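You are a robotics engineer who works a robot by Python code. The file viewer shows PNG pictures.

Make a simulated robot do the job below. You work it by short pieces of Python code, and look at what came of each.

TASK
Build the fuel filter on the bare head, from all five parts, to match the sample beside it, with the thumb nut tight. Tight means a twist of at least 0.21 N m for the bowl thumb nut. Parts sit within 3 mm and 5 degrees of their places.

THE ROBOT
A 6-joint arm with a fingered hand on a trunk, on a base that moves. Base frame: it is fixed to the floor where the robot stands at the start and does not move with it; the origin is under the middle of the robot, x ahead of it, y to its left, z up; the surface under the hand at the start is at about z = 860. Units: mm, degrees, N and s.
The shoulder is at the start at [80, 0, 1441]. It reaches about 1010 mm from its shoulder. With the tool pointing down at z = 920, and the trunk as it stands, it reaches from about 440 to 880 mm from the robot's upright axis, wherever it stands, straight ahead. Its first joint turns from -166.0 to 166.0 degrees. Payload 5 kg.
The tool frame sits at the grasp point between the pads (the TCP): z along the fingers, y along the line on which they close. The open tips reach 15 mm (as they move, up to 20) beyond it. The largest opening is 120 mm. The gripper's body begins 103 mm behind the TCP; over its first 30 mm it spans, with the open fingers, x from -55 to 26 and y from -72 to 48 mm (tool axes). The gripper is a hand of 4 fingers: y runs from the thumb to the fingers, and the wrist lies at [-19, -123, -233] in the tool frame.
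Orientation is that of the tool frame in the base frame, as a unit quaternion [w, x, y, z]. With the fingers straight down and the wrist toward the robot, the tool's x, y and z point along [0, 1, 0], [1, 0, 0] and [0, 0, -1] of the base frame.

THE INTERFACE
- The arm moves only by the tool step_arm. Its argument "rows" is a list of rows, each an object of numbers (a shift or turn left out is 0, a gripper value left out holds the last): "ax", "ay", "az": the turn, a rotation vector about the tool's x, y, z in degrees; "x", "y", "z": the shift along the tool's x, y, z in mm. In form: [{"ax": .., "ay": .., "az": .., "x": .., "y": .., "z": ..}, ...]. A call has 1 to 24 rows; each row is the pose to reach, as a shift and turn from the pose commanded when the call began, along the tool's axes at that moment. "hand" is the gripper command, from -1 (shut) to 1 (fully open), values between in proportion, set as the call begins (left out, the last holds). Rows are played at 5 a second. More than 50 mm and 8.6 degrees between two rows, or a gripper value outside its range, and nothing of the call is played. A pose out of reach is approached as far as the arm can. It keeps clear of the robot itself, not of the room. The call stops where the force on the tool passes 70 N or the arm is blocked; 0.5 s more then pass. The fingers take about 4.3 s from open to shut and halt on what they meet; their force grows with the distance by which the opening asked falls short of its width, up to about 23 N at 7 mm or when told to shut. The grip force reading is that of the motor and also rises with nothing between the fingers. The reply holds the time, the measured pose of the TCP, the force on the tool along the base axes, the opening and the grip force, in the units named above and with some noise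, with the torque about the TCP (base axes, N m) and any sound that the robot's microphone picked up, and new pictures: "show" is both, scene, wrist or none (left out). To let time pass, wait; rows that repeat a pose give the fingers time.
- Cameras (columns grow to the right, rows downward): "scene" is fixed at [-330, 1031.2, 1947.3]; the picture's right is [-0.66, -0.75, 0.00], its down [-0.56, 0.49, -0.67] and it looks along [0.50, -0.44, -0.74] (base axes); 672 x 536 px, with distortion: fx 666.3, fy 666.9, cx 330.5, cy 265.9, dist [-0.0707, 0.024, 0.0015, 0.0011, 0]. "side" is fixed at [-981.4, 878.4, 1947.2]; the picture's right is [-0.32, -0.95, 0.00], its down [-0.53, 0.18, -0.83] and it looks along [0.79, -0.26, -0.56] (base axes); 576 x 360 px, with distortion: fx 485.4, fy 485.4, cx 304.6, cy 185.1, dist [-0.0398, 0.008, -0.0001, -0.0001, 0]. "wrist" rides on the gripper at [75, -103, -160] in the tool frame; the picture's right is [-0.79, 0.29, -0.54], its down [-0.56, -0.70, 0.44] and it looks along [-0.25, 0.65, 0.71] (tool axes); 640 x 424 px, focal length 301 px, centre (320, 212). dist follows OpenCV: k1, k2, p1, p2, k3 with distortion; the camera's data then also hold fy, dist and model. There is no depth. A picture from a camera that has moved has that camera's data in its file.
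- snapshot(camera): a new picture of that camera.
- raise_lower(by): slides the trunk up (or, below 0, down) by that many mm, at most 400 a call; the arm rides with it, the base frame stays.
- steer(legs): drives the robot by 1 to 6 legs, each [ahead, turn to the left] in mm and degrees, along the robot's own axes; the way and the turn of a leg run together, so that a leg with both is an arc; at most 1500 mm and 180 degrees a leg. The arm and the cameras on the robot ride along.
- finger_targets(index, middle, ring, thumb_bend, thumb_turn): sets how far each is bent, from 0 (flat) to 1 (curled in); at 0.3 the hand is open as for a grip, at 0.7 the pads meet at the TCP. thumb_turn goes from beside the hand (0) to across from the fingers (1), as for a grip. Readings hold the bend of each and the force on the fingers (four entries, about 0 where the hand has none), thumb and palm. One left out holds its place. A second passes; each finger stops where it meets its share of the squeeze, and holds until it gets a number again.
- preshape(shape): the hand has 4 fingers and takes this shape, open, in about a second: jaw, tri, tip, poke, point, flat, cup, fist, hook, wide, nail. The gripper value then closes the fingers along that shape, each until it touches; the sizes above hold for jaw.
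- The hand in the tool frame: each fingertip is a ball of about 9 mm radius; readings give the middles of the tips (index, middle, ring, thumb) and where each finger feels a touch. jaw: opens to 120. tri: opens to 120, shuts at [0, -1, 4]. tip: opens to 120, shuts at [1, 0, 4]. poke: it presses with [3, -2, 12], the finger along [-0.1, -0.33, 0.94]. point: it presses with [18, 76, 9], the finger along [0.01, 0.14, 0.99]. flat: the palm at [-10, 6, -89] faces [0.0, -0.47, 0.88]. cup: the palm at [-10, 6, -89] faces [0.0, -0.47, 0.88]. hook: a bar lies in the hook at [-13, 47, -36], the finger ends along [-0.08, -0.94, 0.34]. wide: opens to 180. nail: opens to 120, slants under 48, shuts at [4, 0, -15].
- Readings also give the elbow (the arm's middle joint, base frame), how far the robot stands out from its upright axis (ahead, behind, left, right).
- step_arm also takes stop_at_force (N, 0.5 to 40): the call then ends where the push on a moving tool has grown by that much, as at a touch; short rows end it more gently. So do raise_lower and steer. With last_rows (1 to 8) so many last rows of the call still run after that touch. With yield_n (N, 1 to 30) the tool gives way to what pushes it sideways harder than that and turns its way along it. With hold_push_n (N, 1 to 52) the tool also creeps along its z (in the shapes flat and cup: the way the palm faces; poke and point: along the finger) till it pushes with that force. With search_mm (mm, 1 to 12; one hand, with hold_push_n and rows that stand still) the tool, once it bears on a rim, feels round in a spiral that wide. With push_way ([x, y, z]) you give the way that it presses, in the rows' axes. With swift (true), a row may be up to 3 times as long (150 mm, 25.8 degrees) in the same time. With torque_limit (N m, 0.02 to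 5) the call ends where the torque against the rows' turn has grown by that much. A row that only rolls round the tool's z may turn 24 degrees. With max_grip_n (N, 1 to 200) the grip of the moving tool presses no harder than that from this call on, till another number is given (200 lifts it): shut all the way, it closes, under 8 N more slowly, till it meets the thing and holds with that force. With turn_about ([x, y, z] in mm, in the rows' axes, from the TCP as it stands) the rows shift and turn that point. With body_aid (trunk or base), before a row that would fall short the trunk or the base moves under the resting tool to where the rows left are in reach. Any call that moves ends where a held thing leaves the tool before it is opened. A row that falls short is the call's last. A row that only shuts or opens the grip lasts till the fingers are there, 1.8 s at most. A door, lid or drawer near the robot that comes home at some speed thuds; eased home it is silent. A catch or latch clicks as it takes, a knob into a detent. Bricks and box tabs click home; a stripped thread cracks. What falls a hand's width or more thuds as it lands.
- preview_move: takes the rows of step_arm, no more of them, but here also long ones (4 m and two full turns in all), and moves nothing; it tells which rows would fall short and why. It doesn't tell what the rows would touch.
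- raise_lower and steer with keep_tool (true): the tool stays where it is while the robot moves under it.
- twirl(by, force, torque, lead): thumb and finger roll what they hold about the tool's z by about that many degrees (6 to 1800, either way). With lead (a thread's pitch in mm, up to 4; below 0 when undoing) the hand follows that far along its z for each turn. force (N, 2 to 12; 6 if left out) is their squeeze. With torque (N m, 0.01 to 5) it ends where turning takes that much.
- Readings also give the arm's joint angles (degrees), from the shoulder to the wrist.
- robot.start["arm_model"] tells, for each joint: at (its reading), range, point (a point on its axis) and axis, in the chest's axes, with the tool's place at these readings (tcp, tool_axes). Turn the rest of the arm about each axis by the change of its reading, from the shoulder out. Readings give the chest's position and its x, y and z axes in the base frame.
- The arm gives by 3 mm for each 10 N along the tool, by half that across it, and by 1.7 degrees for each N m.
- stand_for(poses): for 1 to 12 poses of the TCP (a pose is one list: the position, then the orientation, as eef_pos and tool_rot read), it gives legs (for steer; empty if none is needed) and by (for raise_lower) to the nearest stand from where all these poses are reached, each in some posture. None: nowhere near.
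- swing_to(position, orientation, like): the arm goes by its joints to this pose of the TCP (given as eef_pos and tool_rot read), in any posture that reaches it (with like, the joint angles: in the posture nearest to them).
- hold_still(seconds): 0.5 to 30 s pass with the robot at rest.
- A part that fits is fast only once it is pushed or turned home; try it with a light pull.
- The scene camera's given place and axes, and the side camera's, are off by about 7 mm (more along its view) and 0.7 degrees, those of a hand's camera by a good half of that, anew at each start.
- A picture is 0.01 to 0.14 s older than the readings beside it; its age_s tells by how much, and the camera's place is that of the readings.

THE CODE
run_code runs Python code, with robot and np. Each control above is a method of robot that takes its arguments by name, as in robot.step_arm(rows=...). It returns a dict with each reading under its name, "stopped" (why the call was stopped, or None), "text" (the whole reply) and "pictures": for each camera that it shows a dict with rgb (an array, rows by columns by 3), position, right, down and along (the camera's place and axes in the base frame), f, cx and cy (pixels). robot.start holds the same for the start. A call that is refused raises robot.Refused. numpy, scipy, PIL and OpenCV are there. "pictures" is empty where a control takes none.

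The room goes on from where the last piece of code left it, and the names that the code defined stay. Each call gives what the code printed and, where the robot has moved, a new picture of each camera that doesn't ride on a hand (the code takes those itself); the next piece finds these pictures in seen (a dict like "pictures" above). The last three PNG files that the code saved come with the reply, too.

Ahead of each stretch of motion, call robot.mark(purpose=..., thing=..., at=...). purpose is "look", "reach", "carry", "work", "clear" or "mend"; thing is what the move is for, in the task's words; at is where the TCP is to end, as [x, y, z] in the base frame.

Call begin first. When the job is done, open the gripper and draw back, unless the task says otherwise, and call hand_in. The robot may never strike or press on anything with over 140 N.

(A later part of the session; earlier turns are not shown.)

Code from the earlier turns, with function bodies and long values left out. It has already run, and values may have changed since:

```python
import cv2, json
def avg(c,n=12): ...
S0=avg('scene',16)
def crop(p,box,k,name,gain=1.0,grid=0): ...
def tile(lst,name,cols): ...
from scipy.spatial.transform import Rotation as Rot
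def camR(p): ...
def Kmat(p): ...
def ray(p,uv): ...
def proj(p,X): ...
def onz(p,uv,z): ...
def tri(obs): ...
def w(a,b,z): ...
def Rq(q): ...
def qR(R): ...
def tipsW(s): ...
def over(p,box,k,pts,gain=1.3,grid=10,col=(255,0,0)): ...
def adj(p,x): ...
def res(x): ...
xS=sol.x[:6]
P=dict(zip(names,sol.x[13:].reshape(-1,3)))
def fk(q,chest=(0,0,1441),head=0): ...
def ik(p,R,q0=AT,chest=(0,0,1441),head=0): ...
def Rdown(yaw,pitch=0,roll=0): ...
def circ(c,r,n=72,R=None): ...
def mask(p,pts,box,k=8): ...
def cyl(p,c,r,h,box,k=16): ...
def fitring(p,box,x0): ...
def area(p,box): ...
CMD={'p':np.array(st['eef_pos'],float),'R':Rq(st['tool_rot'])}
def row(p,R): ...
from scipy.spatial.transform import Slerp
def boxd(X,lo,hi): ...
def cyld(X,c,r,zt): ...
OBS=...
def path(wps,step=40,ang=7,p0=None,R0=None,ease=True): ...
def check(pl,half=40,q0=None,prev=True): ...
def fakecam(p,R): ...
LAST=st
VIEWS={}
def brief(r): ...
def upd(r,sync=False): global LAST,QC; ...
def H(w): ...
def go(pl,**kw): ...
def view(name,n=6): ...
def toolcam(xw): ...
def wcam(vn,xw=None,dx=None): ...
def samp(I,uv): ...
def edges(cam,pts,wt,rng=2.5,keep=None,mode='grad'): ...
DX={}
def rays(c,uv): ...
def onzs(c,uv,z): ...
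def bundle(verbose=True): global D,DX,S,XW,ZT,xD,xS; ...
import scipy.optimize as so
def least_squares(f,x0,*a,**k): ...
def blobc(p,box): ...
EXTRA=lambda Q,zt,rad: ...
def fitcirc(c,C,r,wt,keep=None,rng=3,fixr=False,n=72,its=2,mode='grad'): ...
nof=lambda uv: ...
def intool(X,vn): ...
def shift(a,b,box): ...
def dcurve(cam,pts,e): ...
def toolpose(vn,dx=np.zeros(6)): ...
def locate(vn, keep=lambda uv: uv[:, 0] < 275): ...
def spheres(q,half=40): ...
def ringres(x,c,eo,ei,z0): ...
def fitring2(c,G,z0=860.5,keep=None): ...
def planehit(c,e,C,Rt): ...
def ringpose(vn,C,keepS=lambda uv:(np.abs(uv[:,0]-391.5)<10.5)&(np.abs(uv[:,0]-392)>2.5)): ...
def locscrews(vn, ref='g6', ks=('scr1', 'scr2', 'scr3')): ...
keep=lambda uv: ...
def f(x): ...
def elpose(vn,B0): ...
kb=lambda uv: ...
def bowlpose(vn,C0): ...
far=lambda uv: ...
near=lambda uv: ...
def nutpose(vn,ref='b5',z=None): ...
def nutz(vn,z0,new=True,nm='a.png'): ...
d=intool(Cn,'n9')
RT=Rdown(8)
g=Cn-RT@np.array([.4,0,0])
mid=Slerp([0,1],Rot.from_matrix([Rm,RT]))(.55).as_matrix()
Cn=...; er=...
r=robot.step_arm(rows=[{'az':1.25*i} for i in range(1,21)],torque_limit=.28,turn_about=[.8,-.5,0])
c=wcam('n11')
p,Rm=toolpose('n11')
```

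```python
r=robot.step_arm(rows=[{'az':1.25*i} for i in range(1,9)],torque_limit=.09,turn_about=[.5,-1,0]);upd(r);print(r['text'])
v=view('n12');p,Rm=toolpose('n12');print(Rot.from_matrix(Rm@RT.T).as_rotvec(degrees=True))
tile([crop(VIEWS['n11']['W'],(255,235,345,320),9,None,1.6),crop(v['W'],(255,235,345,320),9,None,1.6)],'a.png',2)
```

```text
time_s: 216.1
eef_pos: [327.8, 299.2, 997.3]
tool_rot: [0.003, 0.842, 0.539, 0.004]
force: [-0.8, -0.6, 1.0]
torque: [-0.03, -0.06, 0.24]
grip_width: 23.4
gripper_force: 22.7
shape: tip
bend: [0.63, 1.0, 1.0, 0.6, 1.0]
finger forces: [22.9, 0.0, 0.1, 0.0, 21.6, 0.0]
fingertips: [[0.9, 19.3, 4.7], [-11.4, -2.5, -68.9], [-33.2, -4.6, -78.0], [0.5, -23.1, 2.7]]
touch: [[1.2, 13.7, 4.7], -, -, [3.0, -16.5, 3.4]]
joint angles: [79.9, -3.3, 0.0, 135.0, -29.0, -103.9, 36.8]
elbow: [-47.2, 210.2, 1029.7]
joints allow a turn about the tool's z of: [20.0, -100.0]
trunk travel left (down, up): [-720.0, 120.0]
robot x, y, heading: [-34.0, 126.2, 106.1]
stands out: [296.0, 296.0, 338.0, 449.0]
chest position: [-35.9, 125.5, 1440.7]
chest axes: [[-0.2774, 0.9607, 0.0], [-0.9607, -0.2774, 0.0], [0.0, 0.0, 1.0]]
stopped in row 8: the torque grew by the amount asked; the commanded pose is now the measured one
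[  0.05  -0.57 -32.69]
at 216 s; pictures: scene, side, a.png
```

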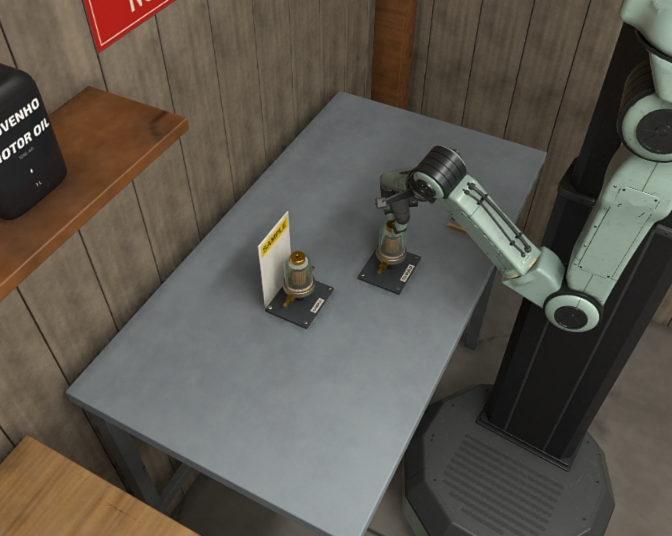

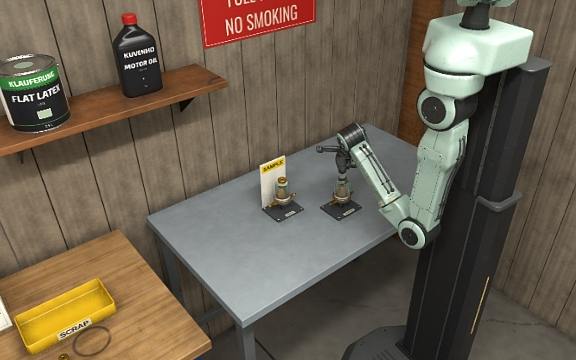

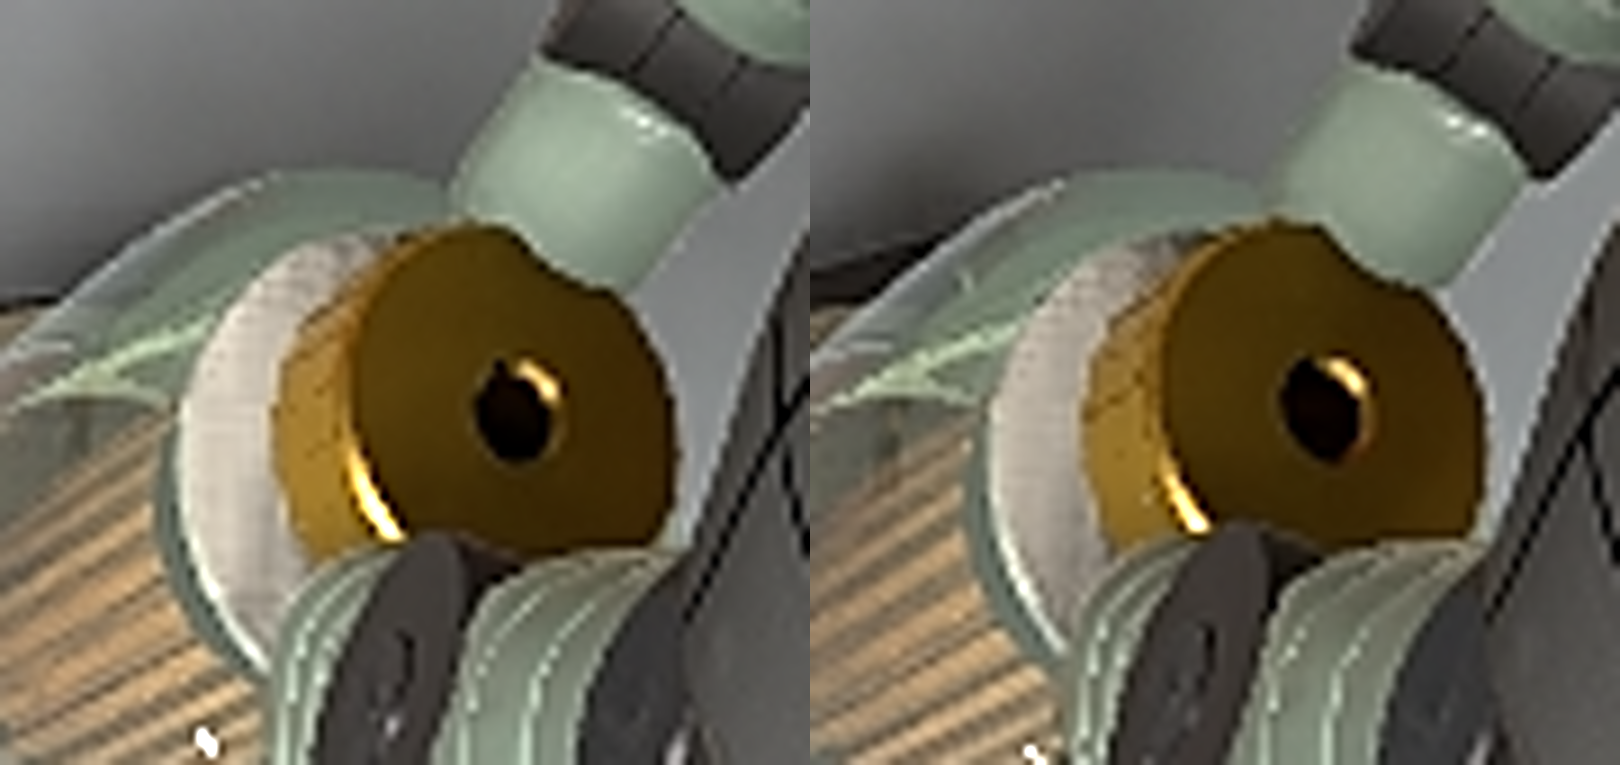

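```python
upd(LAST,sync=True);g=CMD['p'].copy();R0=CMD['R'].copy()
robot.mark(purpose='clear',thing='bowl thumb nut',at=[430,195,1080])
r=go([(g,R0)]*3,hand=H(52))
assert r['grip_width']>40 and max(r['finger forces'])<.6
OBS['stud']=lambda X:cyld(X,P['stud'][:2],15,997);OBS['element']=lambda X:cyld(X,P['stud'][:2],27,978)
pl=path([(g+[0,0,28],Rdown(-19)),(g+[25,-22,58],Rdown(-9)),((430,195,1080),Rdown(5))],step=30);check(pl,half=36)
assert robot.preview_move(rows=[row(*x) for x in pl])['text'].startswith('every')
r=go(pl,hand=H(90))
v=view('f1',10)
crop(v['S'],(255,195,435,335),7,'a.png',1.35);
c=wcam('f1');tile([crop(c,(0,0,420,424),3,None,1.3)],'b.png',1)
```

```text
meas-cmd [ 0.1  0.  -0.1] [ 0.04  0.16 -0.41]
{'stopped': None, 'time_s': 217.8, 'eef_pos': [327.9, 299.2, 997.2], 'force': [1.3, -0.1, 0.5], 'torque': [0.02, 0.02, -0.01], 'grip_width': 52.8, 'gripper_force': 0.1, 'finger forces': [0.1, 0.0, 0.0, 0.0, 0.0, 0.0], 'fingertips': [[-0.3, 34.4, 4.5], [-11.5, -3.1, -55.7], [-32.7, -8.9, -66.0], [-0.4, -36.2, 2.9]], 'joint angles': [79.8, -3.2, 0.0, 134.9, -29.3, -104.2, 37.2], 'chest position': [-35.8, 125.6, 1440.7]}
EXTRA {'mean force': [0.15, 0.2, 0.49], "joints allow a turn about the tool's z of": [20.0, -100.0]}
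rows 9 ikerr 0.0 qmin [  80.67   -2.33    0.    130.03  -27.59 -109.26   -6.54] qmax [ 111.94   14.87    0.    140.41    6.84 -105.44   33.15]
{'stud': (16, 'hand', [328.0, 299.0, 1011.0]), 'element': (27, 'hand', [328.0, 299.0, 1011.0])}
every row is in reach
meas-cmd [-0.6 -1.   0.3] [ 0.15  0.17 -0.38]
{'stopped': None, 'time_s': 220.1, 'eef_pos': [429.4, 194.0, 1080.3], 'force': [-1.0, -0.3, 1.2], 'torque': [0.03, -0.01, 0.02], 'grip_width': 88.2, 'gripper_force': 0.1, 'finger forces': [0.0, 0.0, 0.0, 0.0, 0.0, 0.1], 'fingertips': [[0.1, 52.9, 5.3], [-11.5, -3.1, -55.7], [-33.1, -8.1, -65.1], [-0.1, -54.9, 2.8]], 'joint angles': [112.1, 15.1, 0.0, 130.0, 6.8, -108.6, -6.2], 'chest position': [-35.8, 125.6, 1440.7]}
EXTRA {"joints allow a turn about the tool's z of": [40.0, -40.0]}
at 220 s; pictures: scene, side, a.png, b.png
```

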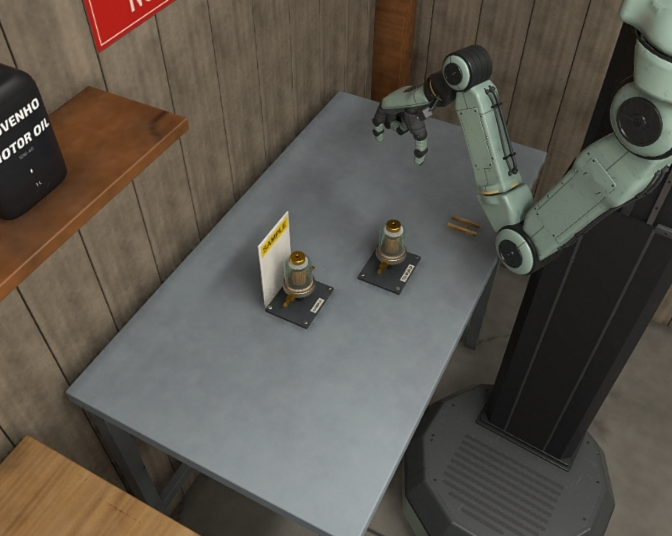

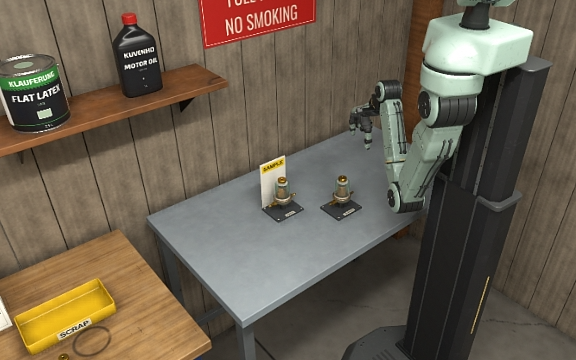

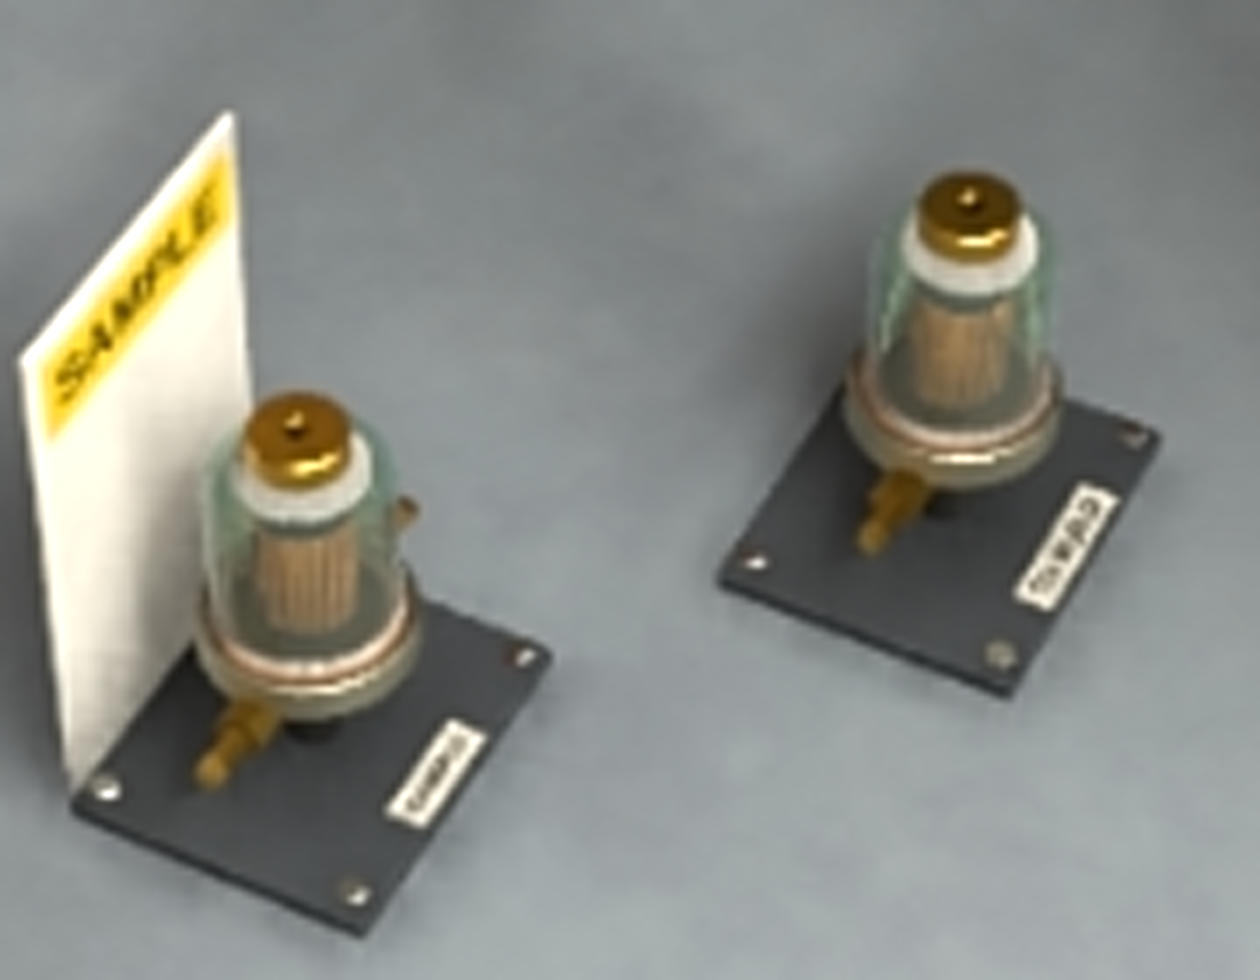

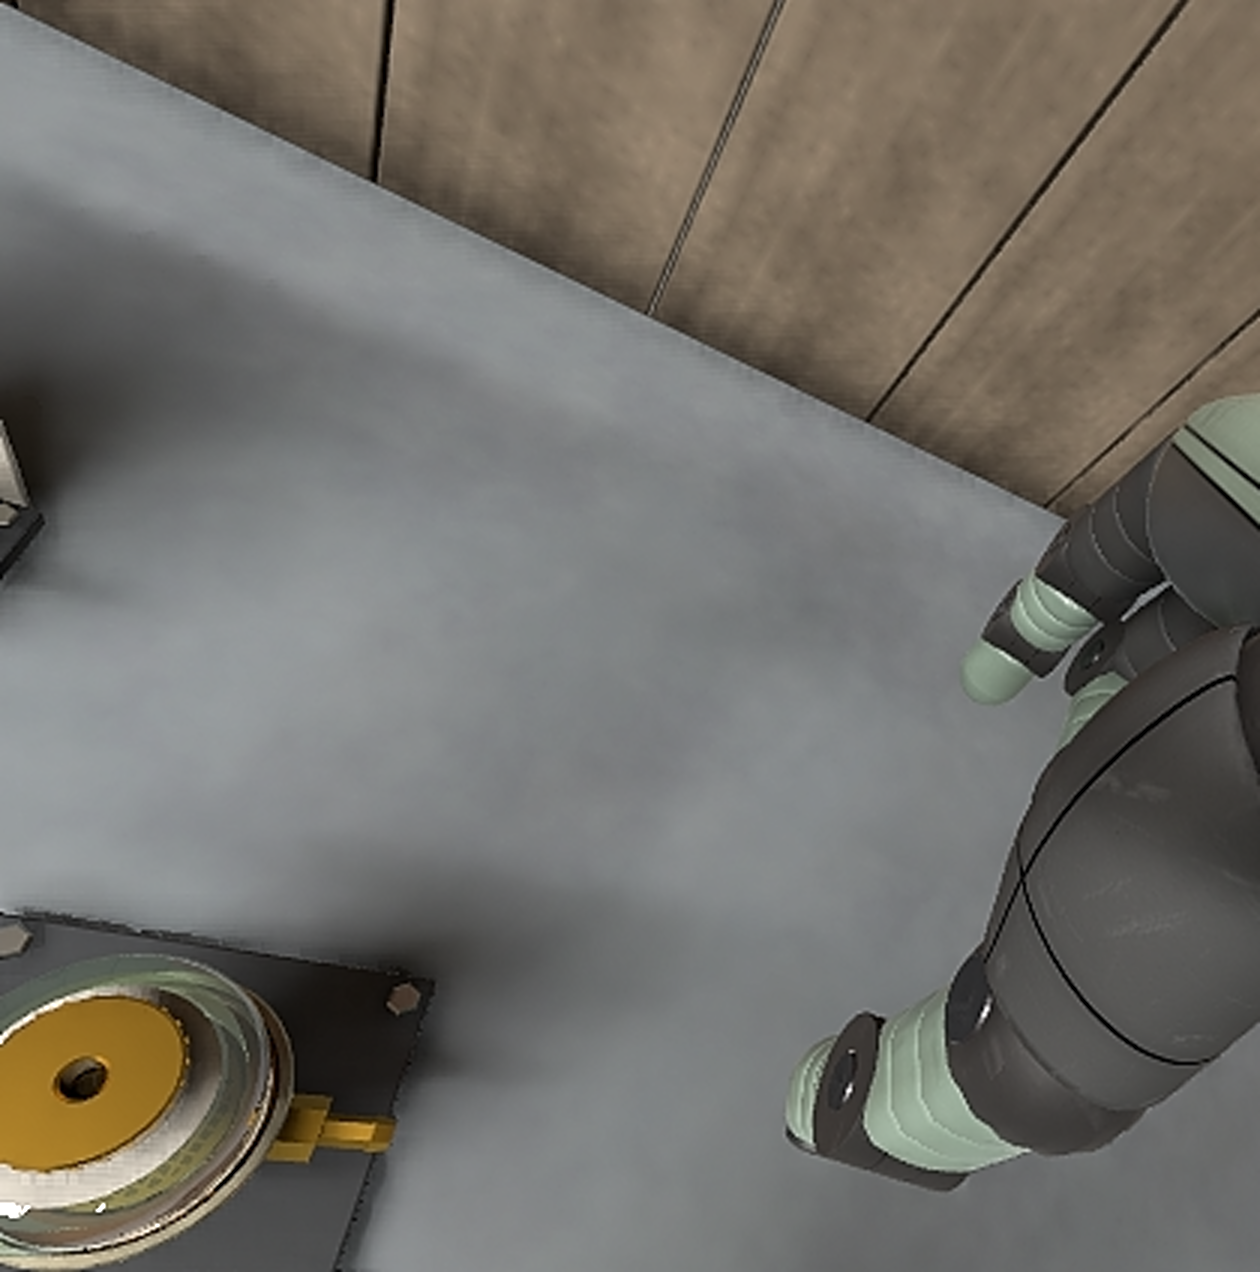

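```python
v=view('f2',12);Sv=adj(v['S'],xS)
def unroll(C):
    d=Sv['position']-C;d[2]=0;d/=np.linalg.norm(d);t=np.array([-d[1],d[0],0])
    zs=np.arange(1015,880,-.25);xs=np.arange(-45,45,.25);X=np.r_[C[:2],0]+xs[None,:,None]*t+zs[:,None,None]*np.array([0,0,1.])
    return samp(Sv['f32'],proj(Sv,X.reshape(-1,3)).reshape(len(zs),len(xs),2))
L=[]
for nm,C in (('sample',P['samplenut']),('build',P['stud'])):
    C=np.r_[C[:2],0];out={}
    for k,z0,rad,wt in (('bowl top',981.2,20.3,(-1,0,-.3)),('nut rim low',987.5,15,(0,0,1)),('element foot',922.5,15,(-1,0,.3))):
        z=z0
        for it in range(2):
            e=edges(Sv,circ(C+[0,0,z],rad,60),wt,1.8,lambda uv:uv[:,1]>uv[:,1].mean()+.6*(uv[:,1].max()-uv[:,1].mean()))
            z=so.least_squares(lambda x:[np.linalg.norm(onz(Sv,u,x[0])[:2]-C[:2])-rad for u in e],[z]).x[0]
        out[k]=round(z,1)
    print(nm,out);L.append(np.clip(unroll(C.copy())*1.4,0,255).astype(np.uint8))
tile([cv2.resize(a,None,fx=1.6,fy=1.6) for a in L],'a.png',2)
print('rest',shift(S0,v['S'],(442,208,478,240)),'card',shift(S0,v['S'],(252,205,295,260)),'plate',shift(S0,v['S'],(355,272,412,297)))
```

```text
sample {'bowl top': np.float64(980.4), 'nut rim low': np.float64(987.3), 'element foot': np.float64(926.5)}
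build {'bowl top': np.float64(980.1), 'nut rim low': np.float64(987.1), 'element foot': np.float64(926.5)}
Traceback (most recent call last):
  File "code68", line 18, in <module>
    print('rest',shift(S0,v['S'],(442,208,478,240)),'card',shift(S0,v['S'],(252,205,295,260)),'plate',shift(S0,v['S'],(355,272,412,297)))
                 ~~~~~^^^^^^^^^^^^^^^^^^^^^^^^^^^^^
  File "code24", line 5, in shift
    return cv2.findTransformECC(A,B,np.eye(2,3,dtype=np.float32),cv2.MOTION_TRANSLATION,(3,100,1e-6),None,1)[1][:,2]
           ~~~~~~~~~~~~~~~~~~~~^^^^^^^^^^^^^^^^^^^^^^^^^^^^^^^^^^^^^^^^^^^^^^^^^^^^^^^^^^^^^^^^^^^^^^^^^^^^^
cv2.error: OpenCV(4.12.0) /io/opencv/modules/video/src/ecc.cpp:589: error: (-7:Iterations do not converge) The algorithm stopped before its convergence. The correlation is going to be minimized. Images may be uncorrelated or non-overlapped in function 'findTransformECC'
at 220 s; pictures: a.png
```

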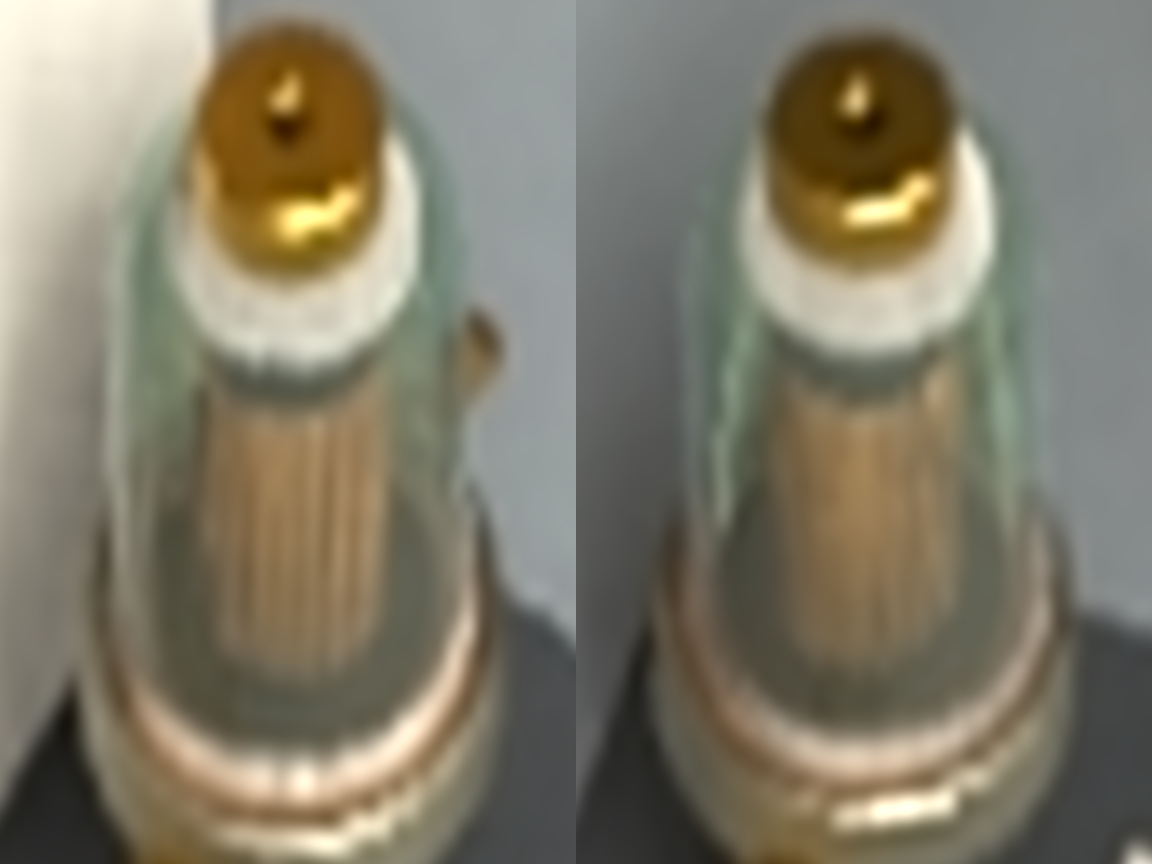

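Request:
hand_in()

```text
Handed in.
```

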